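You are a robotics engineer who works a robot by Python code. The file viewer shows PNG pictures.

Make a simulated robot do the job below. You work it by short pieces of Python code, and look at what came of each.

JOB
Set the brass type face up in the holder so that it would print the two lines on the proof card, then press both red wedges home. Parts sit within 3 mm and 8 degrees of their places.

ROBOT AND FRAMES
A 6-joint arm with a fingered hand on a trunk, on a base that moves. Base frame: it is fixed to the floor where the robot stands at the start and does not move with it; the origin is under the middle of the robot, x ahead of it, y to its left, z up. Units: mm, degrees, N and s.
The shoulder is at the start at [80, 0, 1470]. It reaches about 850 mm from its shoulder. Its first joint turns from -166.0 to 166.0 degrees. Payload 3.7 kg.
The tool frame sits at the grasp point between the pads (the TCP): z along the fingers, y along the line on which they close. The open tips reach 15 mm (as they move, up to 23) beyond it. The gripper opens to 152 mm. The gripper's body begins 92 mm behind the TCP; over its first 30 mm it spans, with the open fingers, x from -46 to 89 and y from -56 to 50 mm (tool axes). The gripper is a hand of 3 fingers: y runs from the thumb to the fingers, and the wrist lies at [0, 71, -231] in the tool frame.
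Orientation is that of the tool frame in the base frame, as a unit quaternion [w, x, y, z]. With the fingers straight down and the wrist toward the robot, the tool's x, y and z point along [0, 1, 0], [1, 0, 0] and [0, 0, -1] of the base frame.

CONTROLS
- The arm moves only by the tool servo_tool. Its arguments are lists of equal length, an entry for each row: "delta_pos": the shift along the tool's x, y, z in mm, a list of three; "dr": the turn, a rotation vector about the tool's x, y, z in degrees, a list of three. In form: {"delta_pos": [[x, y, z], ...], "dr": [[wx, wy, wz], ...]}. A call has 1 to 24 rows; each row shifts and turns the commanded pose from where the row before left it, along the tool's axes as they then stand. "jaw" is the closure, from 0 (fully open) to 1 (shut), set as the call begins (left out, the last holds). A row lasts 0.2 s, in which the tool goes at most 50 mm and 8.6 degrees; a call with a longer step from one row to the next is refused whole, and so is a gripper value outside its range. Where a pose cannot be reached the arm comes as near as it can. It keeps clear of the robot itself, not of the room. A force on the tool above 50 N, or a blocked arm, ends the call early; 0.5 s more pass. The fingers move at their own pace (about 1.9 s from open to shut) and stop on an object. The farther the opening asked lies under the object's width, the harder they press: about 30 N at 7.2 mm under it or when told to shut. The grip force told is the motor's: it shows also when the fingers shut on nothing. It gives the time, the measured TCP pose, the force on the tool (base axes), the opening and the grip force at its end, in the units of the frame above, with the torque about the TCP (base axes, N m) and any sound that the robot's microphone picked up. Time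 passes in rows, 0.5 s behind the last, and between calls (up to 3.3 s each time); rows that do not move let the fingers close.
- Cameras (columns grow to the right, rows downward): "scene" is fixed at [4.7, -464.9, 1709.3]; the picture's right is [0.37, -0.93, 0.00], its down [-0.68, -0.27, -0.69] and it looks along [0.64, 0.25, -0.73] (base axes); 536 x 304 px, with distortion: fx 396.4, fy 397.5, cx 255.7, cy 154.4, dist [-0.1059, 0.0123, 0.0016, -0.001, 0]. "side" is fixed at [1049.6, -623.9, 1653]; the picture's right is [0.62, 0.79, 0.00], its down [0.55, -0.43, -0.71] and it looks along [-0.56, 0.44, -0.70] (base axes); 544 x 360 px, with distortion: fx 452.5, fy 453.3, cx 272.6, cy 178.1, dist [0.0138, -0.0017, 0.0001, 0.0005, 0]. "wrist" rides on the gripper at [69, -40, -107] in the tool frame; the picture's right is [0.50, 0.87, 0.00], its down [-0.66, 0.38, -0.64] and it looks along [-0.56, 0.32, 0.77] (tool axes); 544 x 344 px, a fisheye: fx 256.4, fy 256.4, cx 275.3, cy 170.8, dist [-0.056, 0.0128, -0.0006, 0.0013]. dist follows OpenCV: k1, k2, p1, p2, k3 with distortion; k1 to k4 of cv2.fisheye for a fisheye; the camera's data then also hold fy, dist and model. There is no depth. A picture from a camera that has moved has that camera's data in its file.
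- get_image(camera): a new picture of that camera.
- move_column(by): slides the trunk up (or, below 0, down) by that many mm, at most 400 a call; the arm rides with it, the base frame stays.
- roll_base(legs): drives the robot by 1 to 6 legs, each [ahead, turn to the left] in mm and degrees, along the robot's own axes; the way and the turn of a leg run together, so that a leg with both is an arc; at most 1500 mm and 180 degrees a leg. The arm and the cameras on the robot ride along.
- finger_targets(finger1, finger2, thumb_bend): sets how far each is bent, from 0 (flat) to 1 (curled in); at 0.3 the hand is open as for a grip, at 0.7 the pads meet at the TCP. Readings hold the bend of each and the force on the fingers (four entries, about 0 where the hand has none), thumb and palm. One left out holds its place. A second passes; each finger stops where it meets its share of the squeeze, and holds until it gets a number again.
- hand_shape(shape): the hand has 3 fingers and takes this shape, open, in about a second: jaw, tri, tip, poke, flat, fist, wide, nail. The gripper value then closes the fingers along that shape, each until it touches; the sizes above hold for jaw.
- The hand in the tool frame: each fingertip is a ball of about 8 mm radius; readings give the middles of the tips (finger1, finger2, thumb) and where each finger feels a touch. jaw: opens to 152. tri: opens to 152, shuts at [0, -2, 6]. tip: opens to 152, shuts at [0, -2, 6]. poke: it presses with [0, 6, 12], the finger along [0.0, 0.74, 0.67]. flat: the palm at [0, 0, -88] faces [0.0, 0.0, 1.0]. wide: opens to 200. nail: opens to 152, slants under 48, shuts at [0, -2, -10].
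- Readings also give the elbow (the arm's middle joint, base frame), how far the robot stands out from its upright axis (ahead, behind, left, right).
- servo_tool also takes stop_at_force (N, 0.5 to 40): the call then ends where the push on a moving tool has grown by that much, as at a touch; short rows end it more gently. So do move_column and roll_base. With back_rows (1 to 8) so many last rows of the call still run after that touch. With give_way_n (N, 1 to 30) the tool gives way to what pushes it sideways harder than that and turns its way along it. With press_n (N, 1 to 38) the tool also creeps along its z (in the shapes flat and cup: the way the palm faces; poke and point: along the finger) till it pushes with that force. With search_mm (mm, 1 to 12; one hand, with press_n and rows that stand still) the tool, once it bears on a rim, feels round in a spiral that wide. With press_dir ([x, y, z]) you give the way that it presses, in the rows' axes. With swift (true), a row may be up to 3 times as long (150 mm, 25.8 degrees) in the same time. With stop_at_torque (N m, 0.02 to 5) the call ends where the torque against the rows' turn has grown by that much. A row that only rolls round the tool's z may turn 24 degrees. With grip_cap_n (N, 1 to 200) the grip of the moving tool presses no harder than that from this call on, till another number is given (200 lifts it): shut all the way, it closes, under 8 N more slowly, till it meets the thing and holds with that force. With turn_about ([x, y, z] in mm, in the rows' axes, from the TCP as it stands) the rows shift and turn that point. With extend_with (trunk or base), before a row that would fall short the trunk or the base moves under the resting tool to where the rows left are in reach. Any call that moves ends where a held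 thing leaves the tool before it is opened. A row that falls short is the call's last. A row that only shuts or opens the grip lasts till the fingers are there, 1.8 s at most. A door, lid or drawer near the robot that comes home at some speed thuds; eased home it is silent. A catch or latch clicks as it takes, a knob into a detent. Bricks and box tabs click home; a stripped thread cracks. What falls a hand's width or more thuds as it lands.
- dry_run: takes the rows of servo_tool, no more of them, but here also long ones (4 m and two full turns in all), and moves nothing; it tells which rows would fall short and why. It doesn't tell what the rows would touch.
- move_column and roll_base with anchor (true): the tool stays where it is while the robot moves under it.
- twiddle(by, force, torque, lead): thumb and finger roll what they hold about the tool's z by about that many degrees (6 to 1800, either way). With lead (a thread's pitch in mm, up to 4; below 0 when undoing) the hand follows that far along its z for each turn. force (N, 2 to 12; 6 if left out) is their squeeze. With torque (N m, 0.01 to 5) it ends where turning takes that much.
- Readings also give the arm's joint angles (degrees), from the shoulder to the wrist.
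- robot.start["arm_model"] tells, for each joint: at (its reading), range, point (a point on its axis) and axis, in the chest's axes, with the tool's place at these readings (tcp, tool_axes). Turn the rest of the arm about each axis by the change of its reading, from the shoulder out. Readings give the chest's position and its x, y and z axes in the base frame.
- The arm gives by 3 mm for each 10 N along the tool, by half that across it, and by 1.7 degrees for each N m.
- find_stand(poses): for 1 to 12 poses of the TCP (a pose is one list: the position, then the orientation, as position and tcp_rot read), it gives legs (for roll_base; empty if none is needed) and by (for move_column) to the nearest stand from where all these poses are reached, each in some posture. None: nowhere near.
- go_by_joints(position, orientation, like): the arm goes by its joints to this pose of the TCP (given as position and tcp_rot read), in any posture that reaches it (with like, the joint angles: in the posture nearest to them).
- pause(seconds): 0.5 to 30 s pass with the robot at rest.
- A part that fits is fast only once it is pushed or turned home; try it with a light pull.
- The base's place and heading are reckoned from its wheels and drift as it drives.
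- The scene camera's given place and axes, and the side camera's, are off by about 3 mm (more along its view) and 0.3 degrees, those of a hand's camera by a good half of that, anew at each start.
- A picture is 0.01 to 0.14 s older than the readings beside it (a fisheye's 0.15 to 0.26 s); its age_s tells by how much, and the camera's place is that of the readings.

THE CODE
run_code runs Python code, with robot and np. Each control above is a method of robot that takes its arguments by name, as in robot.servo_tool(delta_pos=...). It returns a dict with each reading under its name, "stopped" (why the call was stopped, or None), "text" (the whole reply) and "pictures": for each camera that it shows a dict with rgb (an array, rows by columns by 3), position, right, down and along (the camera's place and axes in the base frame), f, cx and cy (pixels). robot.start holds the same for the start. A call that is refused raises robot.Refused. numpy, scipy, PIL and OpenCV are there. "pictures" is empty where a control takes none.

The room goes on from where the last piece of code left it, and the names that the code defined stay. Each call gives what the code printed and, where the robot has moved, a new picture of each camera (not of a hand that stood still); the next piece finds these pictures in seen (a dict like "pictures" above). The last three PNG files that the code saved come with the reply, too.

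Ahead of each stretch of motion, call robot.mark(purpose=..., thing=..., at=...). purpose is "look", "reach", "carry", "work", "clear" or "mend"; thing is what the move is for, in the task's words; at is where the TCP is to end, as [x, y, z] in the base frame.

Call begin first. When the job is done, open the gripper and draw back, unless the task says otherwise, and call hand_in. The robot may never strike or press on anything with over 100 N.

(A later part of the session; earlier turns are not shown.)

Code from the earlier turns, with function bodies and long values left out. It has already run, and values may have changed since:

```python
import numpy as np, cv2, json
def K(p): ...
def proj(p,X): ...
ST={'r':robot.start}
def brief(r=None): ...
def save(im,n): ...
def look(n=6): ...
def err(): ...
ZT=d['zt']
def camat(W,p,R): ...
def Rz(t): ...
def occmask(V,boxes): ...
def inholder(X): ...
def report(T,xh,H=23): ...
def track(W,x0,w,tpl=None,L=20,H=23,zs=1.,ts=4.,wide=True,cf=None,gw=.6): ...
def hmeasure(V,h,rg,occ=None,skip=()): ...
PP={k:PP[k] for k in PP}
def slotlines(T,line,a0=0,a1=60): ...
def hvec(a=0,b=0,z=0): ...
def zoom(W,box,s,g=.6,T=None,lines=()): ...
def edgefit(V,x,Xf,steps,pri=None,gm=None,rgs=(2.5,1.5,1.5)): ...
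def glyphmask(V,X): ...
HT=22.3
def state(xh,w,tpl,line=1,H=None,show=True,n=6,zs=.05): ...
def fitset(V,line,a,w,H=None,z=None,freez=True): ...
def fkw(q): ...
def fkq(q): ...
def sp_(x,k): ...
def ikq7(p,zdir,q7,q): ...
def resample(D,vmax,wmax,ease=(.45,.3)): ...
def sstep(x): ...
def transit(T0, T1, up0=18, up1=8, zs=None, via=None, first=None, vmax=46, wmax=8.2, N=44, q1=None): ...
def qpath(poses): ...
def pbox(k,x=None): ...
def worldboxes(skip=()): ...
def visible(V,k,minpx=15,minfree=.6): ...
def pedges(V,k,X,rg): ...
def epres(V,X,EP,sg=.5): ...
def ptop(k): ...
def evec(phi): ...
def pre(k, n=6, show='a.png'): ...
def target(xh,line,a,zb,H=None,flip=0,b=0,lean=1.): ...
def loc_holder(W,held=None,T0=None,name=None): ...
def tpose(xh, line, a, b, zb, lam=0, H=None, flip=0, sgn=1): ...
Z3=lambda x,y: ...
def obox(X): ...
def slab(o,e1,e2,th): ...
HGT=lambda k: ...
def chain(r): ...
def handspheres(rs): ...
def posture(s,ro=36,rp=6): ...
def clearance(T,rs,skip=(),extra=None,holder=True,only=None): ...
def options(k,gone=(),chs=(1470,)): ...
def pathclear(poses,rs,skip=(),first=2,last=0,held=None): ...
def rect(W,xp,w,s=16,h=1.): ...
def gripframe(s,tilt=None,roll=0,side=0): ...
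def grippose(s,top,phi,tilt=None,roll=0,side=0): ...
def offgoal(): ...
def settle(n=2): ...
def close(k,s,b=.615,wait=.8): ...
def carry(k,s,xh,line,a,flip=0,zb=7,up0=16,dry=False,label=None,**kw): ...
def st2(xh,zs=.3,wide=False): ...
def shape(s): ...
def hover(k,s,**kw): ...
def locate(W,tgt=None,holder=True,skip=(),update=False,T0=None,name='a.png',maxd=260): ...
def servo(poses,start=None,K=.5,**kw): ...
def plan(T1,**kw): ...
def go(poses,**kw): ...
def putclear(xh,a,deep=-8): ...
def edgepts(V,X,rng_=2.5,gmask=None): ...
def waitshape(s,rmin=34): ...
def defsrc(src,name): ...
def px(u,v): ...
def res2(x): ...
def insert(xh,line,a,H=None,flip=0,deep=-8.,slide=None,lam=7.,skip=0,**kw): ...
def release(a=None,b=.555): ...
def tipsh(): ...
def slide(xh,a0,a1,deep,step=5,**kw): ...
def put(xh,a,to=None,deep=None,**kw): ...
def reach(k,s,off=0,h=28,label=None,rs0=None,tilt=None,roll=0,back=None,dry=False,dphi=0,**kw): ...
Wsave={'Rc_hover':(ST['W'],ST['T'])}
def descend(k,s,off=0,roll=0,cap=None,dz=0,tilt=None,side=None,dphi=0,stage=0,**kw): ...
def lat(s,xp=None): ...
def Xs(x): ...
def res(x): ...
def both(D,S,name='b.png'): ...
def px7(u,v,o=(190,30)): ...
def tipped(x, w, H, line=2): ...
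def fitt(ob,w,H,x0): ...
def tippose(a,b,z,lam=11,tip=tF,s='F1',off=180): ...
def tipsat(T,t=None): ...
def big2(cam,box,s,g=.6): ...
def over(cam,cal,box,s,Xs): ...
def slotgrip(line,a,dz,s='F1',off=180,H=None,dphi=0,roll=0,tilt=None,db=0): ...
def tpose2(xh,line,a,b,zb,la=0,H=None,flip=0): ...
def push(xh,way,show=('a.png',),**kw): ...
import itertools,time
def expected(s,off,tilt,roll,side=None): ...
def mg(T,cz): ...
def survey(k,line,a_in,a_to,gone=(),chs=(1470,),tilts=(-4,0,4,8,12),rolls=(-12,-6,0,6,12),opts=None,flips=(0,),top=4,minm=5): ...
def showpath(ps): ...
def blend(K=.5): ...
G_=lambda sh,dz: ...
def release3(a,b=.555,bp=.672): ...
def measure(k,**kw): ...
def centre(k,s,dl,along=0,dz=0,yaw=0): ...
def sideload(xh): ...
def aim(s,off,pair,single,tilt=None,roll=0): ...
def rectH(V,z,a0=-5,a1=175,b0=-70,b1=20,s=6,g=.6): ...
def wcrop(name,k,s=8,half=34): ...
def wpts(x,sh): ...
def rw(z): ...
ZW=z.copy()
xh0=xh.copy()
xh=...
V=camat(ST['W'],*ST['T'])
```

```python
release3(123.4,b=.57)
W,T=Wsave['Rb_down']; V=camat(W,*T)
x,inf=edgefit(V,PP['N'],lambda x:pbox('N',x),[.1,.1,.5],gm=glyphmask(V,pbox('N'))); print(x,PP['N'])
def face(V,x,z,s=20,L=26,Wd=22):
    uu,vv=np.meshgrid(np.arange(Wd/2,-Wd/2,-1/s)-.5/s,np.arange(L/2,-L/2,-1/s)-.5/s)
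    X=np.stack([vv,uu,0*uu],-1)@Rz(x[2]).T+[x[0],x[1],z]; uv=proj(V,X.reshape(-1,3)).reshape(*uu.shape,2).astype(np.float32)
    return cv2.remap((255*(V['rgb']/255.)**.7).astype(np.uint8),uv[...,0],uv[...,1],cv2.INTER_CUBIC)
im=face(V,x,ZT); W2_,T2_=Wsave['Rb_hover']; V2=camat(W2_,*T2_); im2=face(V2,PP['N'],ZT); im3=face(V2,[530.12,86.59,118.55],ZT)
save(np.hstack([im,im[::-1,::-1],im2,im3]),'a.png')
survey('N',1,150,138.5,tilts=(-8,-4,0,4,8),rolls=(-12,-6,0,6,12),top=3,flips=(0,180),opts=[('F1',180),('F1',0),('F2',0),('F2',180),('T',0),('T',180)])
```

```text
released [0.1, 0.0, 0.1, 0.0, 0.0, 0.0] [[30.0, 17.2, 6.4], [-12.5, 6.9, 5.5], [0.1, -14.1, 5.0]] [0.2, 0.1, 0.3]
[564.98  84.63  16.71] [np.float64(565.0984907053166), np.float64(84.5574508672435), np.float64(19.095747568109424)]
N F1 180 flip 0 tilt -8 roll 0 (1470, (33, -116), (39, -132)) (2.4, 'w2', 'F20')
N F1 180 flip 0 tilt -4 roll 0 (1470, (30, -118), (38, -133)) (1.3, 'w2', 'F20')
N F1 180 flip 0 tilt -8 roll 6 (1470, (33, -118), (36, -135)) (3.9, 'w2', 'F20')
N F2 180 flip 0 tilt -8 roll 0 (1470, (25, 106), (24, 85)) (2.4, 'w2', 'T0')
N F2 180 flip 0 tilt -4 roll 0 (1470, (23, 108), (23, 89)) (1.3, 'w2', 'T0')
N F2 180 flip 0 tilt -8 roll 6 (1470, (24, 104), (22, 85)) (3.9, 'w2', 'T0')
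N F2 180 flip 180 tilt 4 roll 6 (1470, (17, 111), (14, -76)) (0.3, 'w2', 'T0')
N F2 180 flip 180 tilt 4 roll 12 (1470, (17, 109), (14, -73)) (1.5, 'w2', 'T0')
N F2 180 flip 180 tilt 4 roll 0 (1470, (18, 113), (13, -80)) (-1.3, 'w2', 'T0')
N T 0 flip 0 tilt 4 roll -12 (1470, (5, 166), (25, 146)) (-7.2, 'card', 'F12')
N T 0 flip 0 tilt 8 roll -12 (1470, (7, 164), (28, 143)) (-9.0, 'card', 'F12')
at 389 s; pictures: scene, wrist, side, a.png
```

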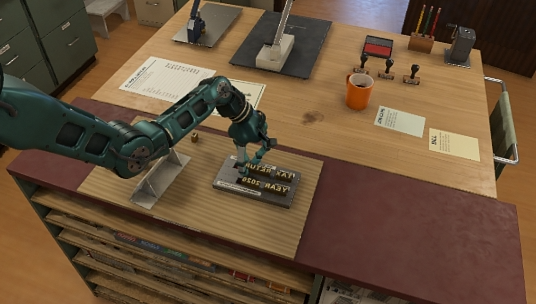

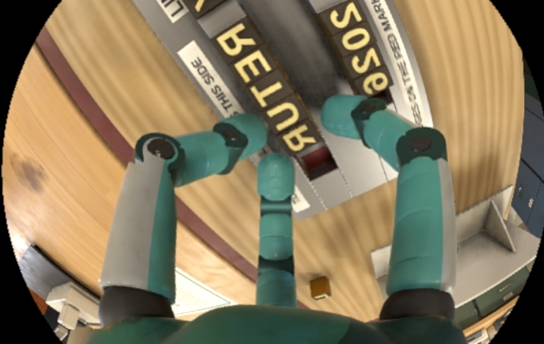

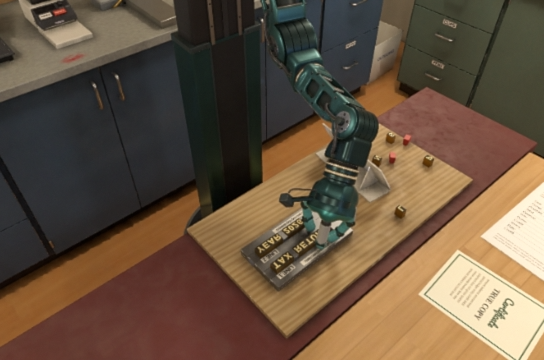

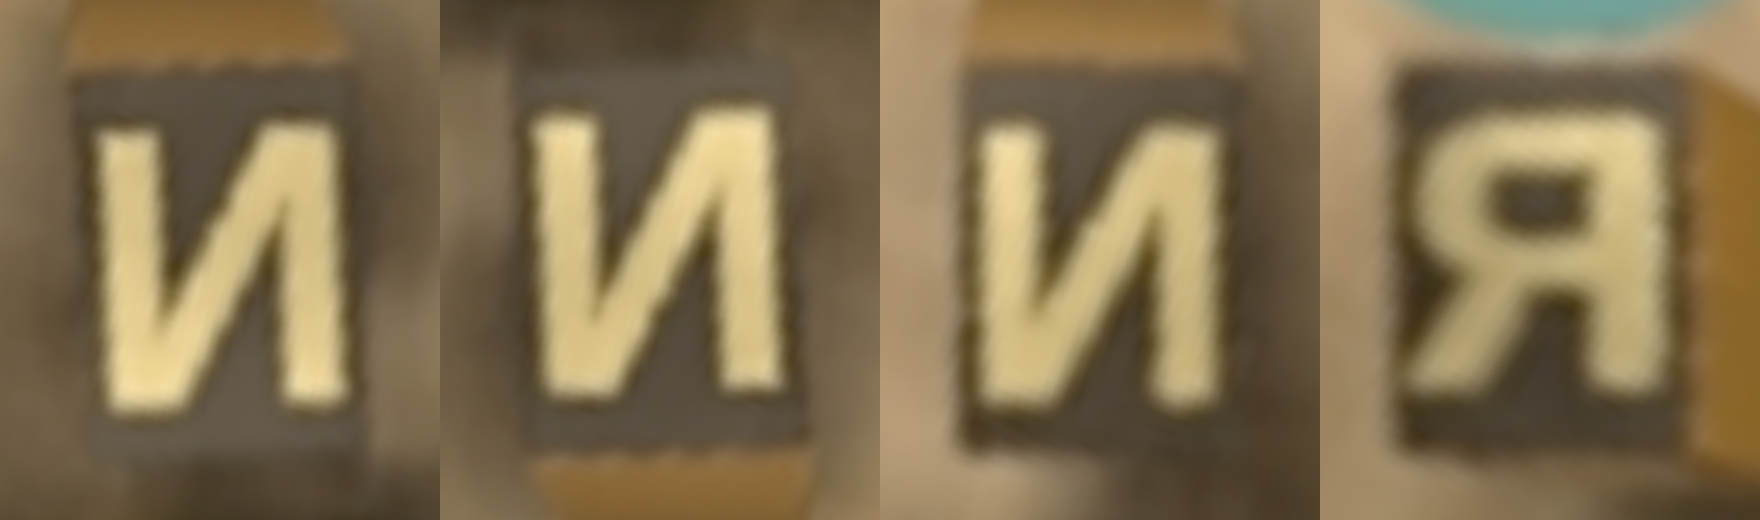

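```python
PP['N']=[565.15,84.4,18.9]
res_=[]
for tilt,roll,dphi in itertools.product((-10,-8,-6,-4,-2,0),(4,7,10,13),(0,-3)):
    kw=aim('F1',180,.6,.6,tilt,roll); kw['dphi']+=dphi
    T=grippose('F1',ptop('N'),PP['N'][2]+180+kw['dphi'],tilt,roll,kw['side'])
    tips=np.array([[24.5,14.3,7.5],[-8,4.5,5.9],[.3,-8.6,6.5]]); L=((T[0]+tips@T[1].T)-ptop('N'))@Rz(PP['N'][2])
    dz=-2.6-L[1,2]; T=(T[0]+[0,0,dz],T[1]); L[:,2]+=dz
    cl=clearance(T,posture('F1'),('N',))[:2]
    res_.append((cl[0][0],tilt,roll,dphi,round(dz,1),L[:,2].round(1),L[:,1].round(1),cl,mg(T,1470)))
for r_ in sorted(res_,key=lambda r:-(r[0]+.6*min(r[5])))[:14]: print(r_[1:])
```

```text
(0, 13, -3, np.float64(-1.0), array([-5.9, -2.6, -6.7]), array([ 1.8,  7.2, -7.7]), [(3.4, 'w2', 'F20'), (13.8, 'gusset0', 'T2')], (33, -120))
(-2, 13, -3, np.float64(-1.6), array([-7. , -2.6, -6.7]), array([ 1.8,  7.2, -7.7]), [(3.5, 'w2', 'F20'), (13.3, 'gusset0', 'T2')], (35, -119))
(0, 10, -3, np.float64(-0.6), array([-5.5, -2.6, -5.9]), array([ 1.8,  7.3, -7.8]), [(2.8, 'w2', 'F20'), (16.1, 'gusset0', 'T2')], (33, -118))
(0, 7, -3, np.float64(-0.2), array([-5.1, -2.6, -5.1]), array([ 1.8,  7.4, -7.8]), [(2.3, 'w2', 'F20'), (18.6, 'gusset0', 'T2')], (32, -116))
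(0, 4, -3, np.float64(0.2), array([-4.7, -2.6, -4.3]), array([ 1.8,  7.5, -7.9]), [(1.8, 'w2', 'F20'), (20.5, 'gusset0', 'T2')], (32, -115))
(-2, 10, -3, np.float64(-1.3), array([-6.7, -2.6, -5.9]), array([ 1.8,  7.3, -7.8]), [(2.9, 'w2', 'F20'), (15.6, 'gusset0', 'T2')], (34, -117))
(-4, 13, -3, np.float64(-2.3), array([-8.1, -2.6, -6.7]), array([ 1.7,  7.2, -7.7]), [(3.6, 'w2', 'F20'), (12.7, 'gusset0', 'T2')], (37, -118))
(-2, 7, -3, np.float64(-0.9), array([-6.3, -2.6, -5.1]), array([ 1.8,  7.4, -7.8]), [(2.4, 'w2', 'F20'), (18.0, 'gusset0', 'T2')], (34, -116))
(0, 13, 0, np.float64(-1.0), array([-5.9, -2.6, -6.7]), array([ 1. ,  8.2, -6.7]), [(2.6, 'w2', 'F20'), (16.0, 'card', 'body')], (34, -123))
(0, 10, 0, np.float64(-0.6), array([-5.5, -2.6, -5.9]), array([ 1. ,  8.3, -6.8]), [(2.1, 'w2', 'F20'), (18.4, 'card', 'body')], (34, -121))
(0, 7, 0, np.float64(-0.2), array([-5.1, -2.6, -5.1]), array([ 1.1,  8.4, -6.9]), [(1.6, 'w2', 'F20'), (20.3, 'card', 'F10')], (34, -119))
(-2, 13, 0, np.float64(-1.6), array([-7. , -2.6, -6.7]), array([ 1. ,  8.2, -6.7]), [(2.7, 'w2', 'F20'), (15.2, 'card', 'body')], (36, -122))
(-2, 4, -3, np.float64(-0.4), array([-5.9, -2.6, -4.3]), array([ 1.8,  7.5, -7.9]), [(1.9, 'w2', 'F20'), (20.0, 'gusset0', 'T2')], (33, -114))
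(-4, 10, -3, np.float64(-1.9), array([-7.8, -2.6, -5.9]), array([ 1.8,  7.3, -7.8]), [(3.0, 'w2', 'F20'), (15.1, 'gusset0', 'T2')], (36, -116))
at 389 s; pictures: none, as the robot has not moved
```

```python
kwN=aim('F1',180,.6,.6,0,11); kwN['dphi']-=3.5; print(kwN)
ps=reach('N','F1',180,rs0={'F1':35,'T':14,'F2':14},via=[[635,-70,1026],[590,55,1032]],zs=998,tilt=0,roll=11,dphi=kwN['dphi'],h=28,dry=True)
showpath(ps)
xe=expected('F1',180,0,11)
for a,z in ((150,10),(150,-6),(138.5,-6)): T=tpose(xe,1,a,0,z,0,HT,0); print(mg(T,1470),clearance(T,posture('F1',28),holder=False)[:2])
```

```text
{'side': np.float64(0.09261638489747705), 'dphi': np.float64(-3.570890076968851), 'tilt': 0, 'roll': 11}
rows 11 q min [ -16.    9.    0.   65.  -32. -100. -141.] max [  15.   28.    0.  108.  -24.  -66. -121.] ik err 0.0 max tilt 11 end [ -16.    9.    0.   98.  -24.  -87. -121.]
path clearance [((15.7, 'N', 'T0'), 11)]
not moved
[ 667. -185.  931.] [-0.05 -0.05 -1.  ] [  15.   28.    0.   65.  -32.  -66. -132.]
[ 666. -182.  964.] [-0.05 -0.04 -1.  ] [  14.   27.    0.   73.  -30.  -72. -137.]
[ 659. -157.  998.] [-0.05 -0.02 -1.  ] [  12.   25.    0.   84.  -28.  -81. -140.]
[ 647. -117. 1015.] [-0.05  0.01 -1.  ] [   9.   23.    0.   92.  -27.  -87. -141.]
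[ 635.  -76. 1022.] [-0.05  0.04 -1.  ] [   4.   21.    0.   98.  -27.  -92. -139.]
[ 621.  -34. 1026.] [-0.05  0.08 -1.  ] [  -0.   18.    0.  103.  -26.  -96. -137.]
[ 607.    8. 1027.] [-0.05  0.11 -0.99] [  -5.   16.    0.  106.  -26.  -99. -135.]
[ 592.   49. 1022.] [-0.05  0.14 -0.99] [ -11.   14.    0.  108.  -26. -100. -131.]
[581.  81. 996.] [-0.05  0.17 -0.98] [ -15.   12.    0.  106.  -25.  -97. -125.]
[579.  88. 953.] [-0.05  0.18 -0.98] [ -16.   10.    0.   99.  -24.  -89. -122.]
[579.  88. 946.] [-0.05  0.18 -0.98] [ -16.    9.    0.   98.  -24.  -87. -121.]
[579.  88. 946.] [-0.05  0.18 -0.98] [ -16.    9.    0.   98.  -24.  -87. -121.]
[579.  88. 946.] [-0.05  0.18 -0.98] [ -16.    9.    0.   98.  -24.  -87. -121.]
[579.  88. 946.] [-0.05  0.18 -0.98] [ -16.    9.    0.   98.  -24.  -87. -121.]
(33, -138) [(12.6, 'Rb', 'T0'), (22.4, 'U', 'T0')]
(34, -137) [(3.8, 'Rb', 'T0'), (12.9, 'U', 'T0')]
(33, -138) [(-1.9, 'Rb', 'T0'), (5.9, 'U', 'T0')]
at 389 s; pictures: none, as the robot has not moved
```

```python
ps=reach('N','F1',180,rs0={'F1':35,'T':14,'F2':14},via=[[635,-70,1026],[590,55,1032]],zs=998,tilt=0,roll=11,dphi=kwN['dphi'],h=28)
N0=list(PP['N'])
hover('N','F1'); waitshape('F1')
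Wsave['N_hover']=(ST['W'],ST['T'])
def wdraw(V,k,im,o,s,x=None):
    q={g:((proj(V,X)-o+.5)*s-.5).astype(int) for g,X in wpts(PP[k] if x is None else x,ZW[6:12]).items()}
    for j in range(4):
        for g in 'tf': cv2.line(im,tuple(q[g][j]),tuple(q[g][(j+1)%4]),(0,255,255),1)
        cv2.line(im,tuple(q['t'][j]),tuple(q['k'][j]),(0,255,255),1); cv2.line(im,tuple(q['f'][j]),tuple(q['k'][j]),(0,255,255),1)
    return im
im=big2(ST['W'],[170,70,370,250],5,.8); save(wdraw(ST['V'],'w2',im,[170,70],5),'b.png')
```

```text
rows 11 q min [ -16.    9.    0.   65.  -32. -100. -141.] max [  15.   28.    0.  108.  -24.  -66. -121.] ik err 0.0 max tilt 11 end [ -16.    9.    0.   98.  -24.  -87. -121.]
path clearance [((15.7, 'N', 'T0'), 11)]
t 391.9 pos [581.1, 87.0, 946.7] yaw 135.4 z [-0.05  0.18 -0.98] F [-0.6, 0.4, 0.1] w 28.7 ff 0.1 stop None
   q [-15.5, 9.5, 0.0, 98.1, -24.2, -87.6, -120.8] tips [[29.8, 18.4, 5.8], [-12.5, 6.9, 5.5], [0.1, -14.1, 5.0]] bend [0.56, 0.67, 0.67] [0.0, 0.0, 0.1, 0.0, 0.0, 0.0]
tips [[32.2, 19.9, 4.9], [-8.0, 5.0, 6.4], [0.1, -9.1, 5.4]]
shift [ 0.94 -0.01  0.41 -0.02 -0.03  0.  ] holder pts 0
   L [708.58   2.99   2.18] moved [-0.  -0.1 -0.2] n 6 e 0.20
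   P [642.59 183.89   3.33] moved [-0.2  0.1 -0.2] n 36 e 0.08
   N [565.07  84.37  19.12] moved [-0.1 -0.   0.2] n 66 e 0.15
   5 [526.78 178.67   4.79] moved [ 0.2 -0.   0.1] n 39 e 0.14
tool [581.15  86.56 947.25] yaw 135.42 off cmd [ 2.37 -1.08  1.14] [-0.43 -0.07 -0.33]
tips [[32.2, 19.9, 4.9], [-8.0, 5.0, 6.4], [0.1, -9.1, 5.4]]
at 394 s; pictures: scene, wrist, side, a.png, b.png
```

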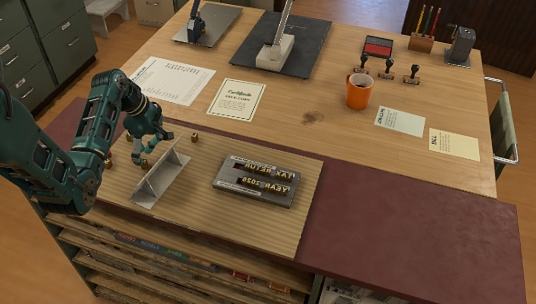

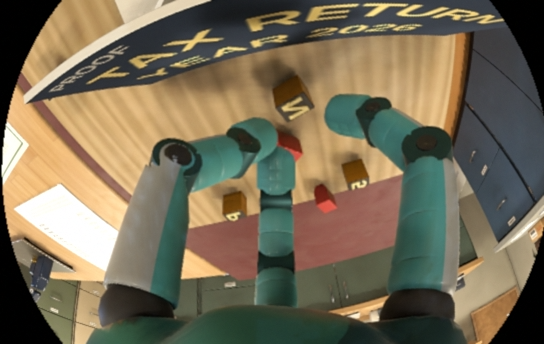

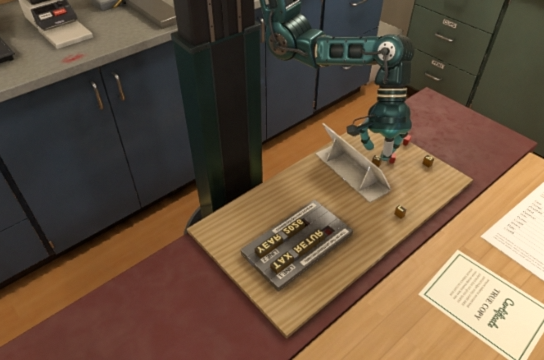

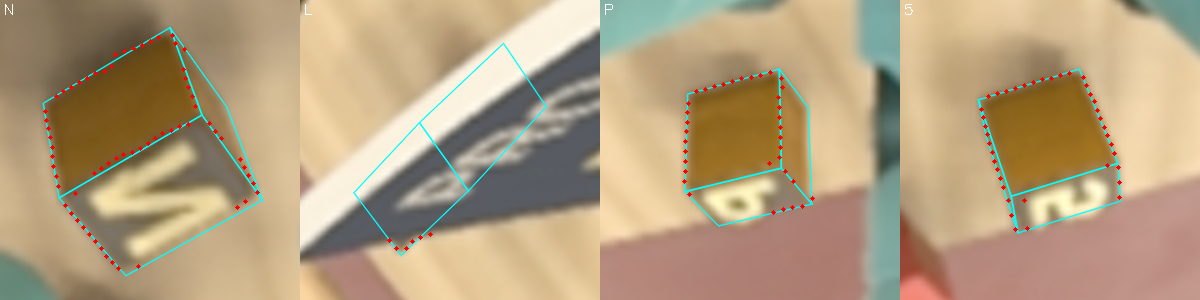

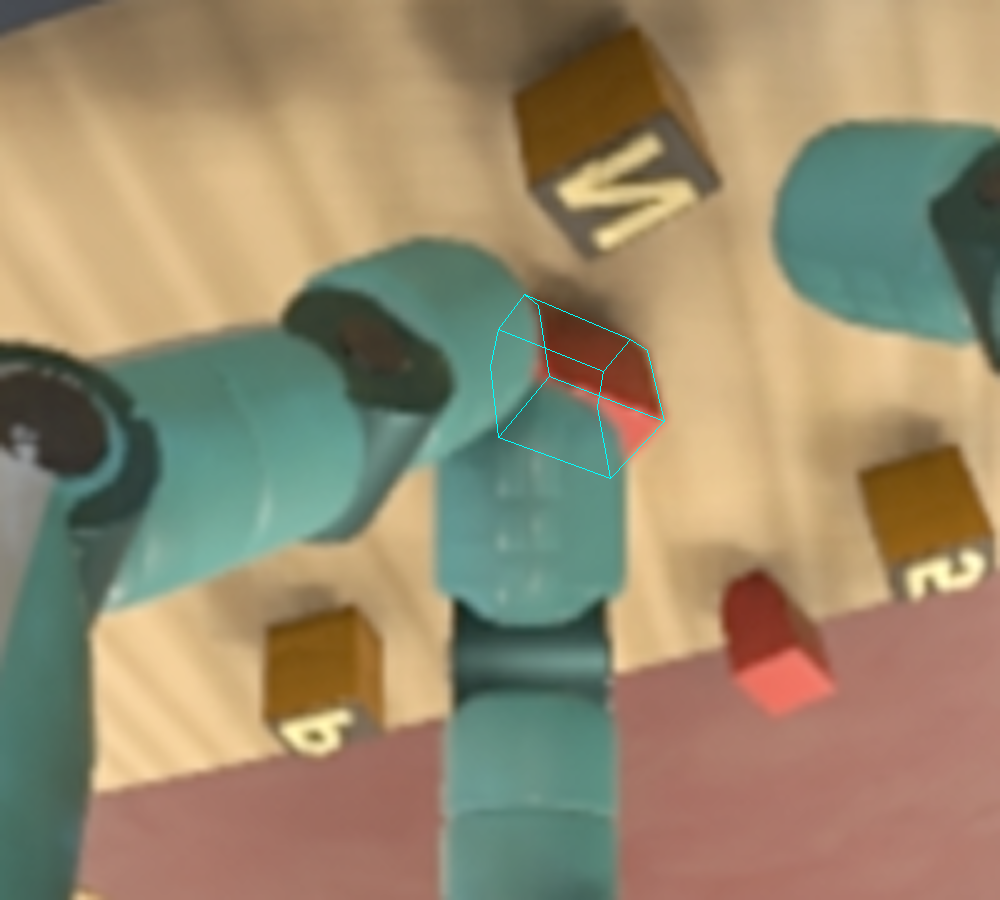

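```python
r=descend('N','F1',180,cap=16,dz=-.7,stage=1,**kwN); brief()
W=look(6); T=locate(W,'N',update=False,name=None,T0=ST['cmd'],maxd=200,skip=('L',)); err()
print(clearance(ST['goal'],posture('F1'),('N',))[:2])
```

```text
t 394.5 pos [578.7, 88.2, 932.2] yaw 136.1 z [-0.06  0.18 -0.98] F [-0.7, -0.3, 0.1] w 27.2 ff 0.0 stop None
   q [-15.4, 9.1, 0.0, 95.3, -23.5, -84.5, -120.2] tips [[32.2, 19.9, 4.9], [-8.0, 5.0, 6.4], [0.1, -9.1, 5.4]] bend [0.55, 0.69, 0.7] [0.0, 0.0, 0.1, 0.1, 0.0, 0.1]
shift [ 0.08  0.46  0.28 -0.01  0.   -0.  ] holder pts 0
   N [565.06  84.34  19.1 ] moved [-0. -0. -0.] n 82 e 0.13
tool [579.94  88.38 931.68] yaw 136.01 off cmd [0.08 0.46 0.28] [-0.01  0.   -0.  ]
[(3.1, 'w2', 'F20'), (15.0, 'gusset0', 'T2')]
at 395 s; pictures: scene, wrist, side
```

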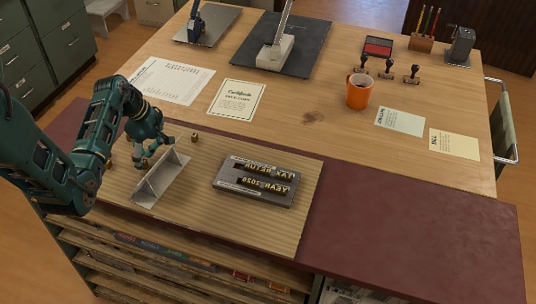

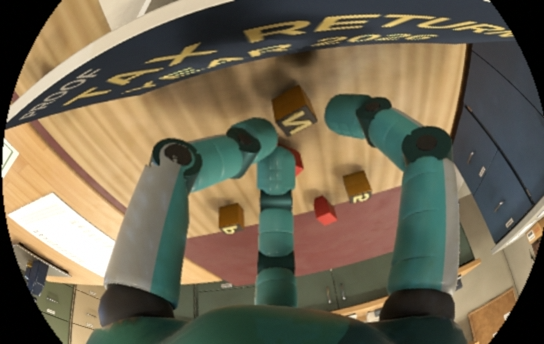

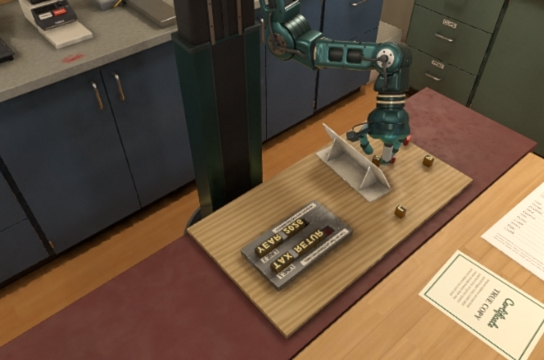

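```python
r=descend('N','F1',180,cap=16,dz=-.7,stage=2,**kwN); brief()
pre('N'); offgoal(); L=lat('F1')
im=big2(ST['W'],[170,70,370,250],5,.8); save(wdraw(ST['V'],'w2',im,[170,70],5),'b.png')
```

```text
t 396.1 pos [578.5, 87.5, 917.1] yaw 136.1 z [-0.06  0.18 -0.98] F [-0.4, -1.0, -0.4] w 27.3 ff 0.2 stop None
   q [-15.4, 8.8, 0.0, 92.6, -23.7, -81.8, -119.0] tips [[32.2, 19.9, 4.9], [-8.0, 5.0, 6.4], [0.1, -9.1, 5.4]] bend [0.55, 0.69, 0.7] [0.0, 0.0, 0.0, 0.0, 0.1, 0.0]
shift [ 0.67  0.41 -0.94  0.05  0.07  0.02] holder pts 0
   N [564.85  84.51  19.71] moved [-0.2  0.1  0.6] n 73 e 0.17
tool [579.38  88.   916.46] yaw 136.03 off cmd [ 0.67  0.41 -0.94] [0.05 0.07 0.02]
in tool [ 12.7    7.89   0.93 154.59   9.61   5.48] e 0.14 74
hand off its goal: toward single -0.76, across 0.21, up -0.94
tips in the piece frame (along, across, up) [[-22.7, 3.2, -3.8], [20.0, 7.2, -3.9], [18.7, -8.9, -6.0]] single across 3.23 pair across -0.88
at 396 s; pictures: scene, wrist, side, a.png, b.png
```

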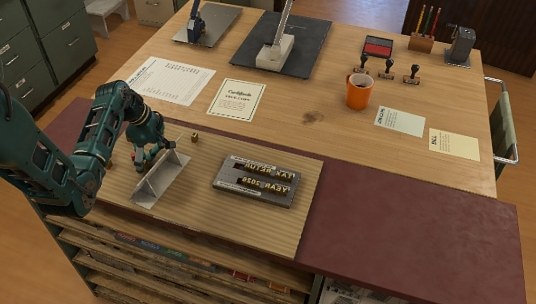

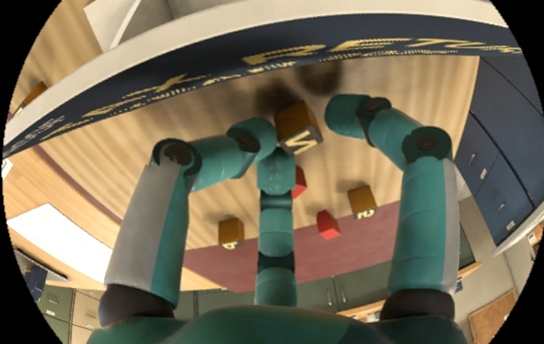

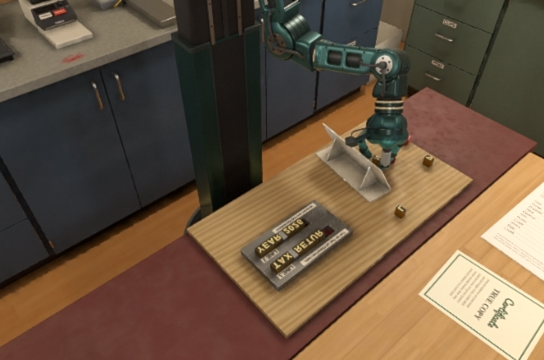

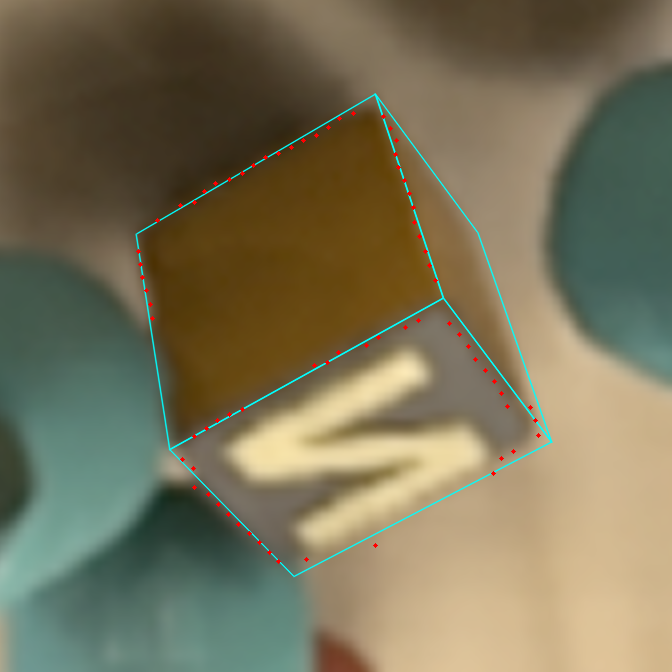

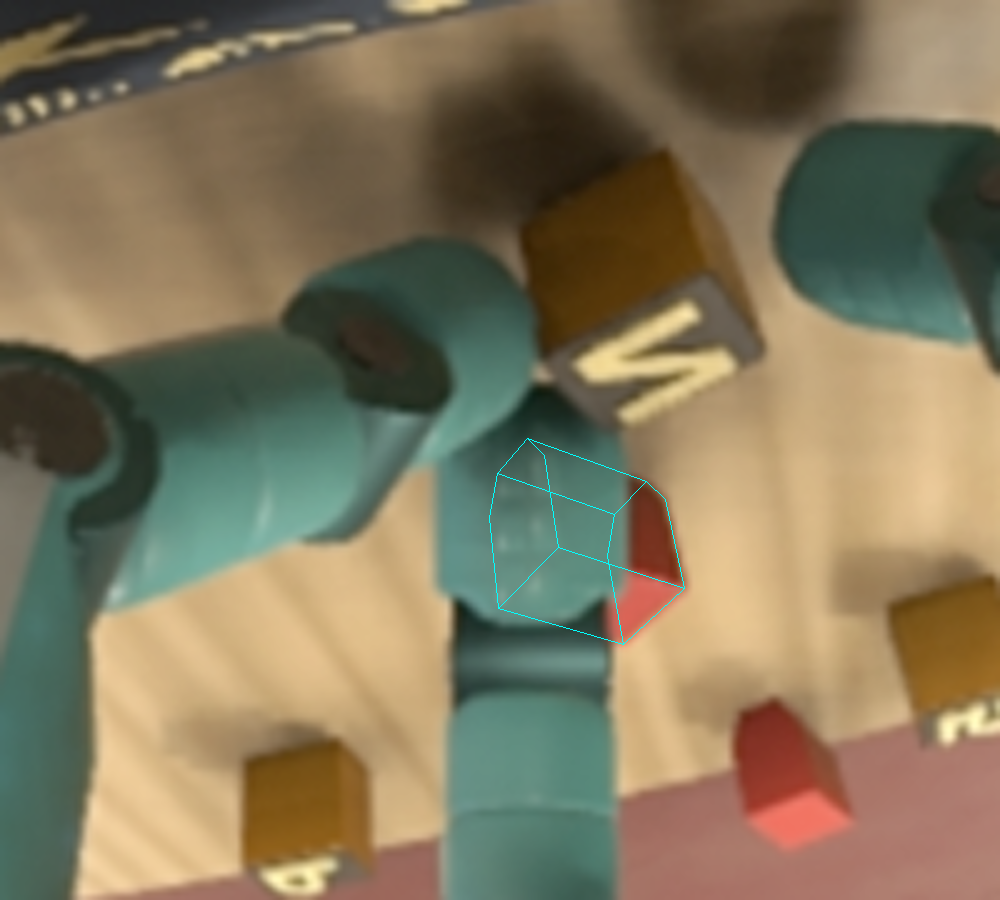

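```python
xh=close('N','F1',.63,wait=.5); lat('F1',xh)
_=carry('N','F1',xh,1,149,0,zb=8,zs=1008,via=[[590,60,1045],[635,-65,1042]],dry=True)
putclear(xh,149,-6); putclear(xh,138.5,-6)
```

```text
forces [4.6, 2.6, 0.0, 0.1, 3.3, 0.0] tips [[25.5, 13.2, 8.1], [-7.0, 4.3, 6.0], [0.1, -9.1, 5.4]] touch [[18.5, 10.4, 7.9], [-1.8, 5.1, 5.9], [4.5, -4.1, 6.4]]
in hand [ 11.69   6.83   1.06 152.18  10.24   5.21] g 0.06 e 0.13 62
tips in the piece frame (along, across, up) [[-15.2, 0.6, -7.0], [17.7, 7.3, -3.6], [17.7, -7.6, -6.0]] single across 0.61 pair across -0.14
rows 12 q min [ -16.    9.    0.   72.  -24. -102. -140.] max [  20.   26.    0.  111.  -15.  -70. -119.] ik err 0.0 max tilt 12 end [  20.   26.    0.   72.  -15.  -70. -136.]
path clearance [((9.2, 'Rb', 'T0'), 12)]
held piece clearance 8
not moved
clear at 149 shut [(2.1, 'Rb', 'T0'), (10.4, 'U', 'T0')] open [(2.1, 'Rb', 'T0'), (10.4, 'U', 'T0')]
clear at 138.5 shut [(-2.0, 'Rb', 'T0'), (4.6, 'U', 'T0')] open [(-2.0, 'Rb', 'T0'), (4.6, 'U', 'T0')]
at 398 s; pictures: scene, wrist, side, a.png
```

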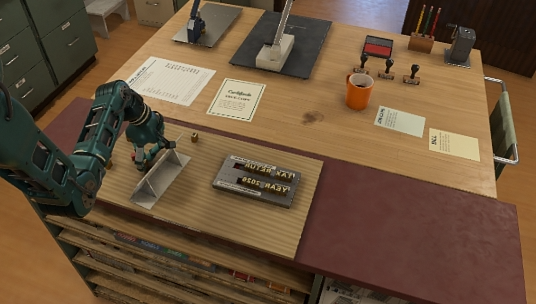

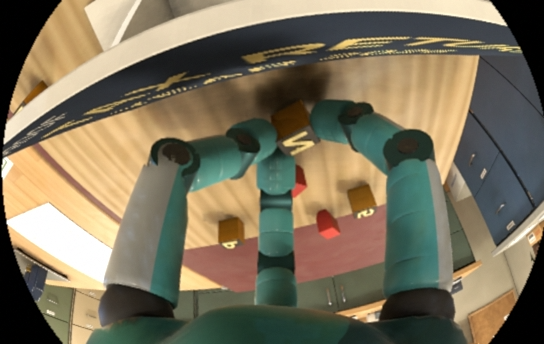

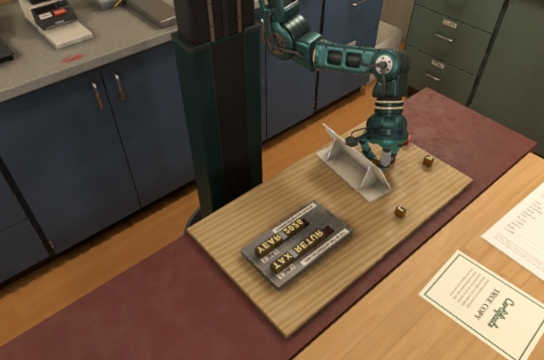

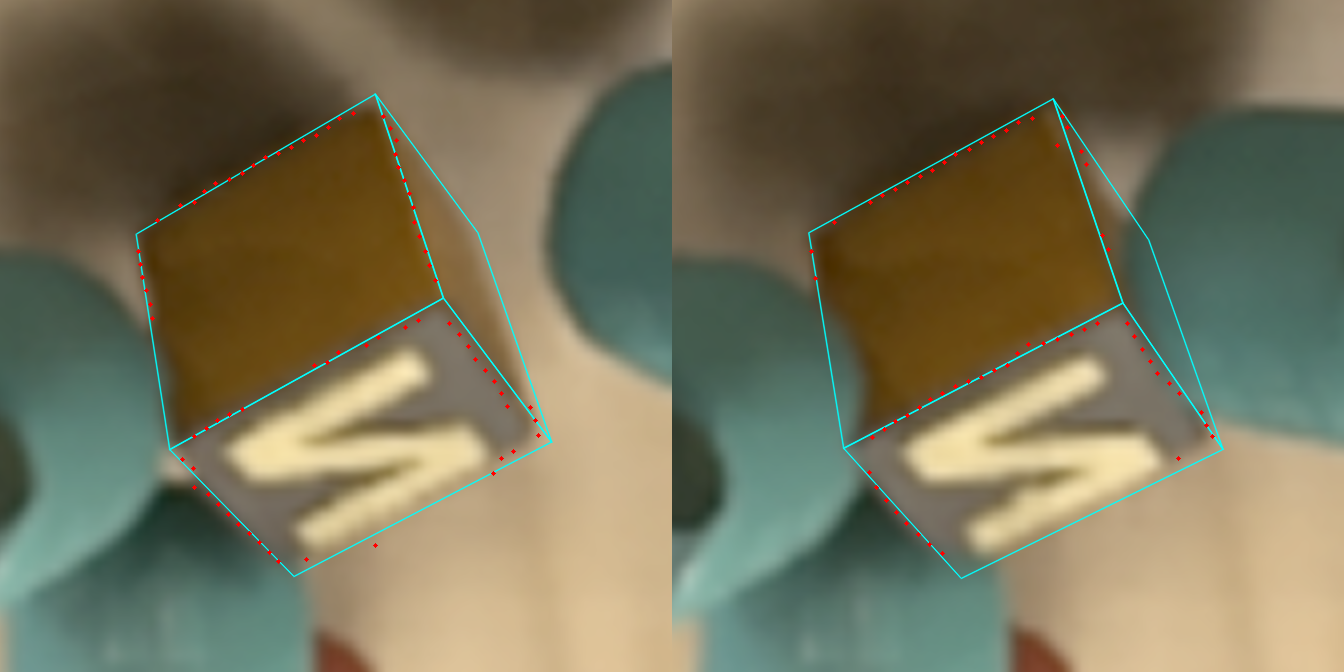

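```python
xh=carry('N','F1',xh,1,150,0,zb=9,zs=1008,via=[[590,60,1045],[635,-65,1042]])
```

```text
rows 12 q min [ -16.    9.    0.   72.  -24. -102. -139.] max [  19.   26.    0.  111.  -15.  -70. -119.] ik err 0.0 max tilt 12 end [  19.   26.    0.   72.  -15.  -70. -136.]
path clearance [((10.5, 'Rb', 'T0'), 12)]
held piece clearance 9
forces [4.0, 2.6, 0.0, 0.1, 3.4, 0.0] tips [[25.5, 13.2, 8.1], [-7.0, 4.3, 6.0], [-0.6, -7.9, 6.0]] None
loc 188 med px 0.14 shift [ 0.4   1.79  0.56  0.02 -0.13 -0.06]
tool [ 663.51 -161.96  942.04] yaw 121.34 off cmd [-0.99 -0.89  0.25] [-0.04 -0.07 -0.06]
in hand [ 11.89   6.71   0.94 151.62   9.89   3.46] e 0.10 far foot [149.24   9.83  10.02] near foot [149.51  -9.82   8.67]
top a,b,z [148.95  -1.53  31.59] bottom [149.37   0.     9.35] heading -0.8 lean a -1.1 b -3.9
at 401 s; pictures: scene, wrist, side, a.png
```

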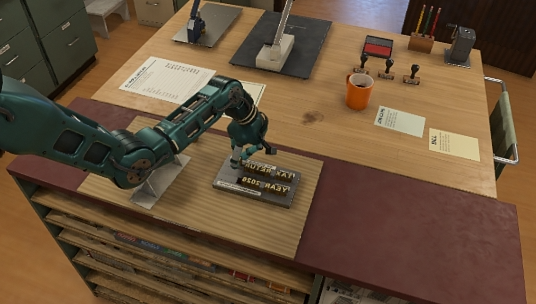

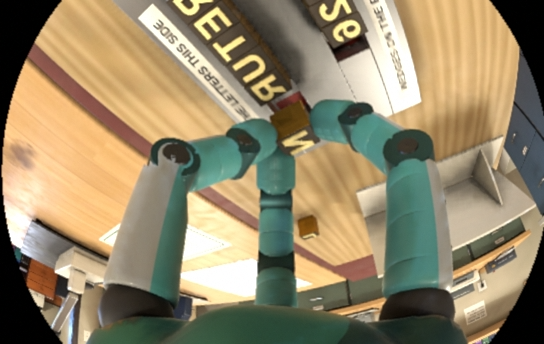

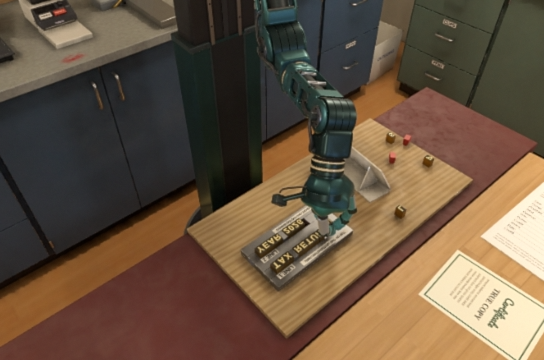

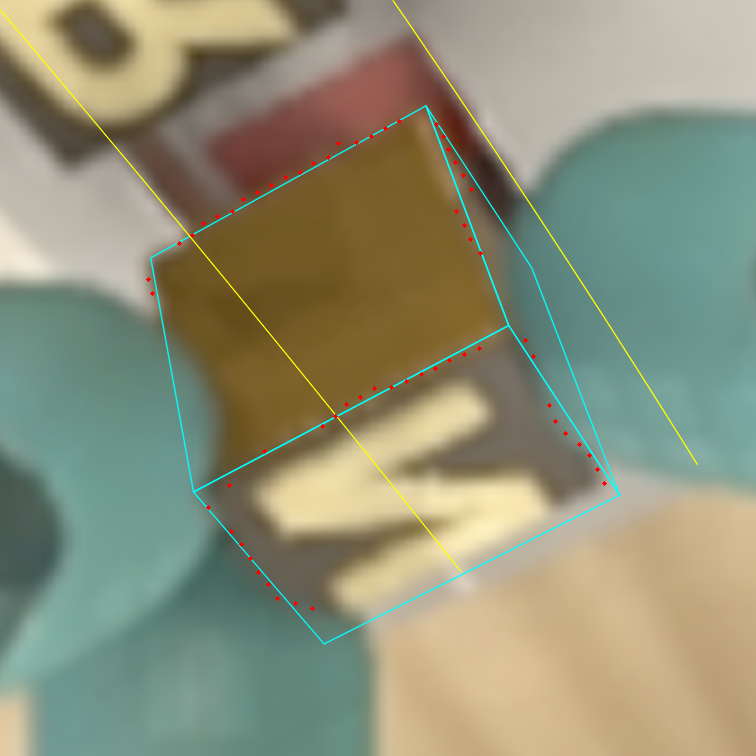

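```python
xh0=xh.copy(); xh=put(xh0,149.5,deep=-5.4); print(sideload(xh))
```

```text
deep -5.4
F [-0.8, 0.2, -0.3] [5.2, 3.1, 0.0, 0.0, 3.9, 0.1] None
loc 193 med px 0.17 shift [ 0.71  0.94 -0.34 -0.01 -0.35 -0.17]
tool [ 664.17 -160.33  925.43] yaw 121.50 off cmd [-0.7   0.82 -0.99] [ 0.04 -0.53 -0.01]
in hand [ 11.75   7.21   1.47 152.28   9.9    1.55] e 0.16 far foot [151.39   9.73  -6.55] near foot [151.23  -9.96  -7.32]
top a,b,z [150.95  -0.98  15.35] bottom [151.31  -0.11  -6.93] heading 0.5 lean a -0.9 b -2.2
tips [[150.9, -16.0, 8.9], [158.1, 16.8, 11.7], [144.5, 17.0, 9.2]]
foot [151.3  -0.1  -6.9] side force -0.2
(np.float64(-0.21597059580810413), np.float64(-0.227286134487814))
at 404 s; pictures: scene, wrist, side, a.png
```

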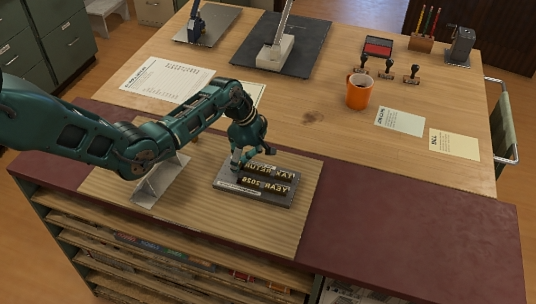

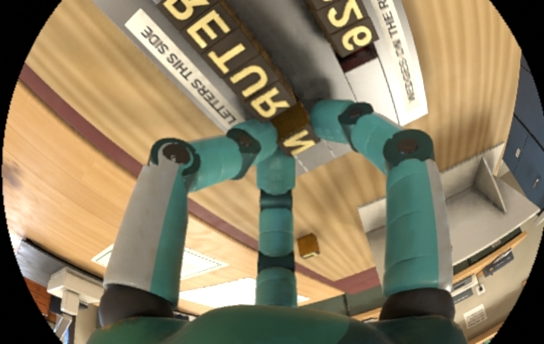

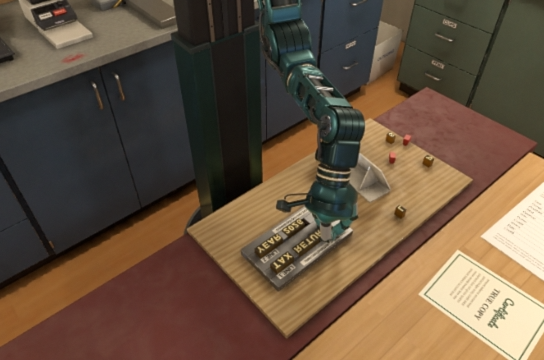

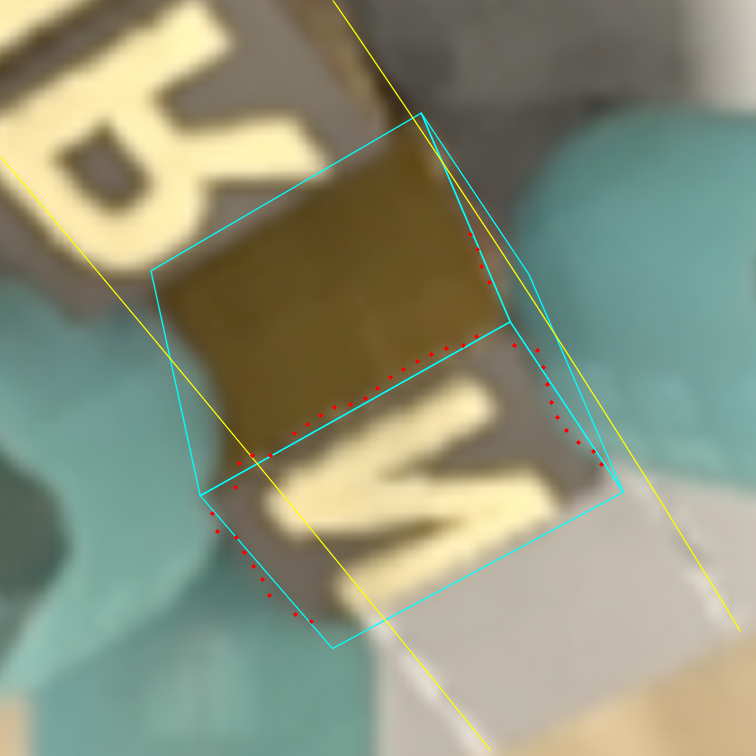

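```python
xh=push(xh0,[(148,.2,-5.2,2),(145.5,.2,-5,4),(142.5,.2,-5,4),(140,.2,-5,4),(138.3,.2,-5.2,2.5),(137.4,.2,-5.3,.5)])
V=camat(ST['W'],*ST['T']); save(rectH(V,12,a0=60,a1=175,b0=-22,b1=18,s=9),'c.png')
```

```text
pushed F [-1.4, 1.3, 0.1] [4.3, 1.3, 0.0, 0.0, 2.3, 0.0] None
loc 172 med px 0.15 shift [ 1.25  0.04  0.84  0.06 -0.24 -0.19]
tool [ 666.12 -173.26  926.46] yaw 121.27 off cmd [ 0.28 -0.24 -0.07] [ 0.08 -0.04 -0.13]
in hand [ 11.81   6.46   0.93 152.21  10.4    4.89] e 0.21 far foot [136.69  10.13  -5.57] near foot [136.5   -9.57  -5.23]
top a,b,z [137.19   0.66  16.88] bottom [136.59   0.28  -5.4 ] heading 0.6 lean a 1.5 b 1.0
tips [[137.9, -14.8, 10.2], [146.4, 18.5, 13.0], [130.1, 17.8, 10.1]]
at 406 s; pictures: scene, wrist, side, a.png, b.png, c.png
```

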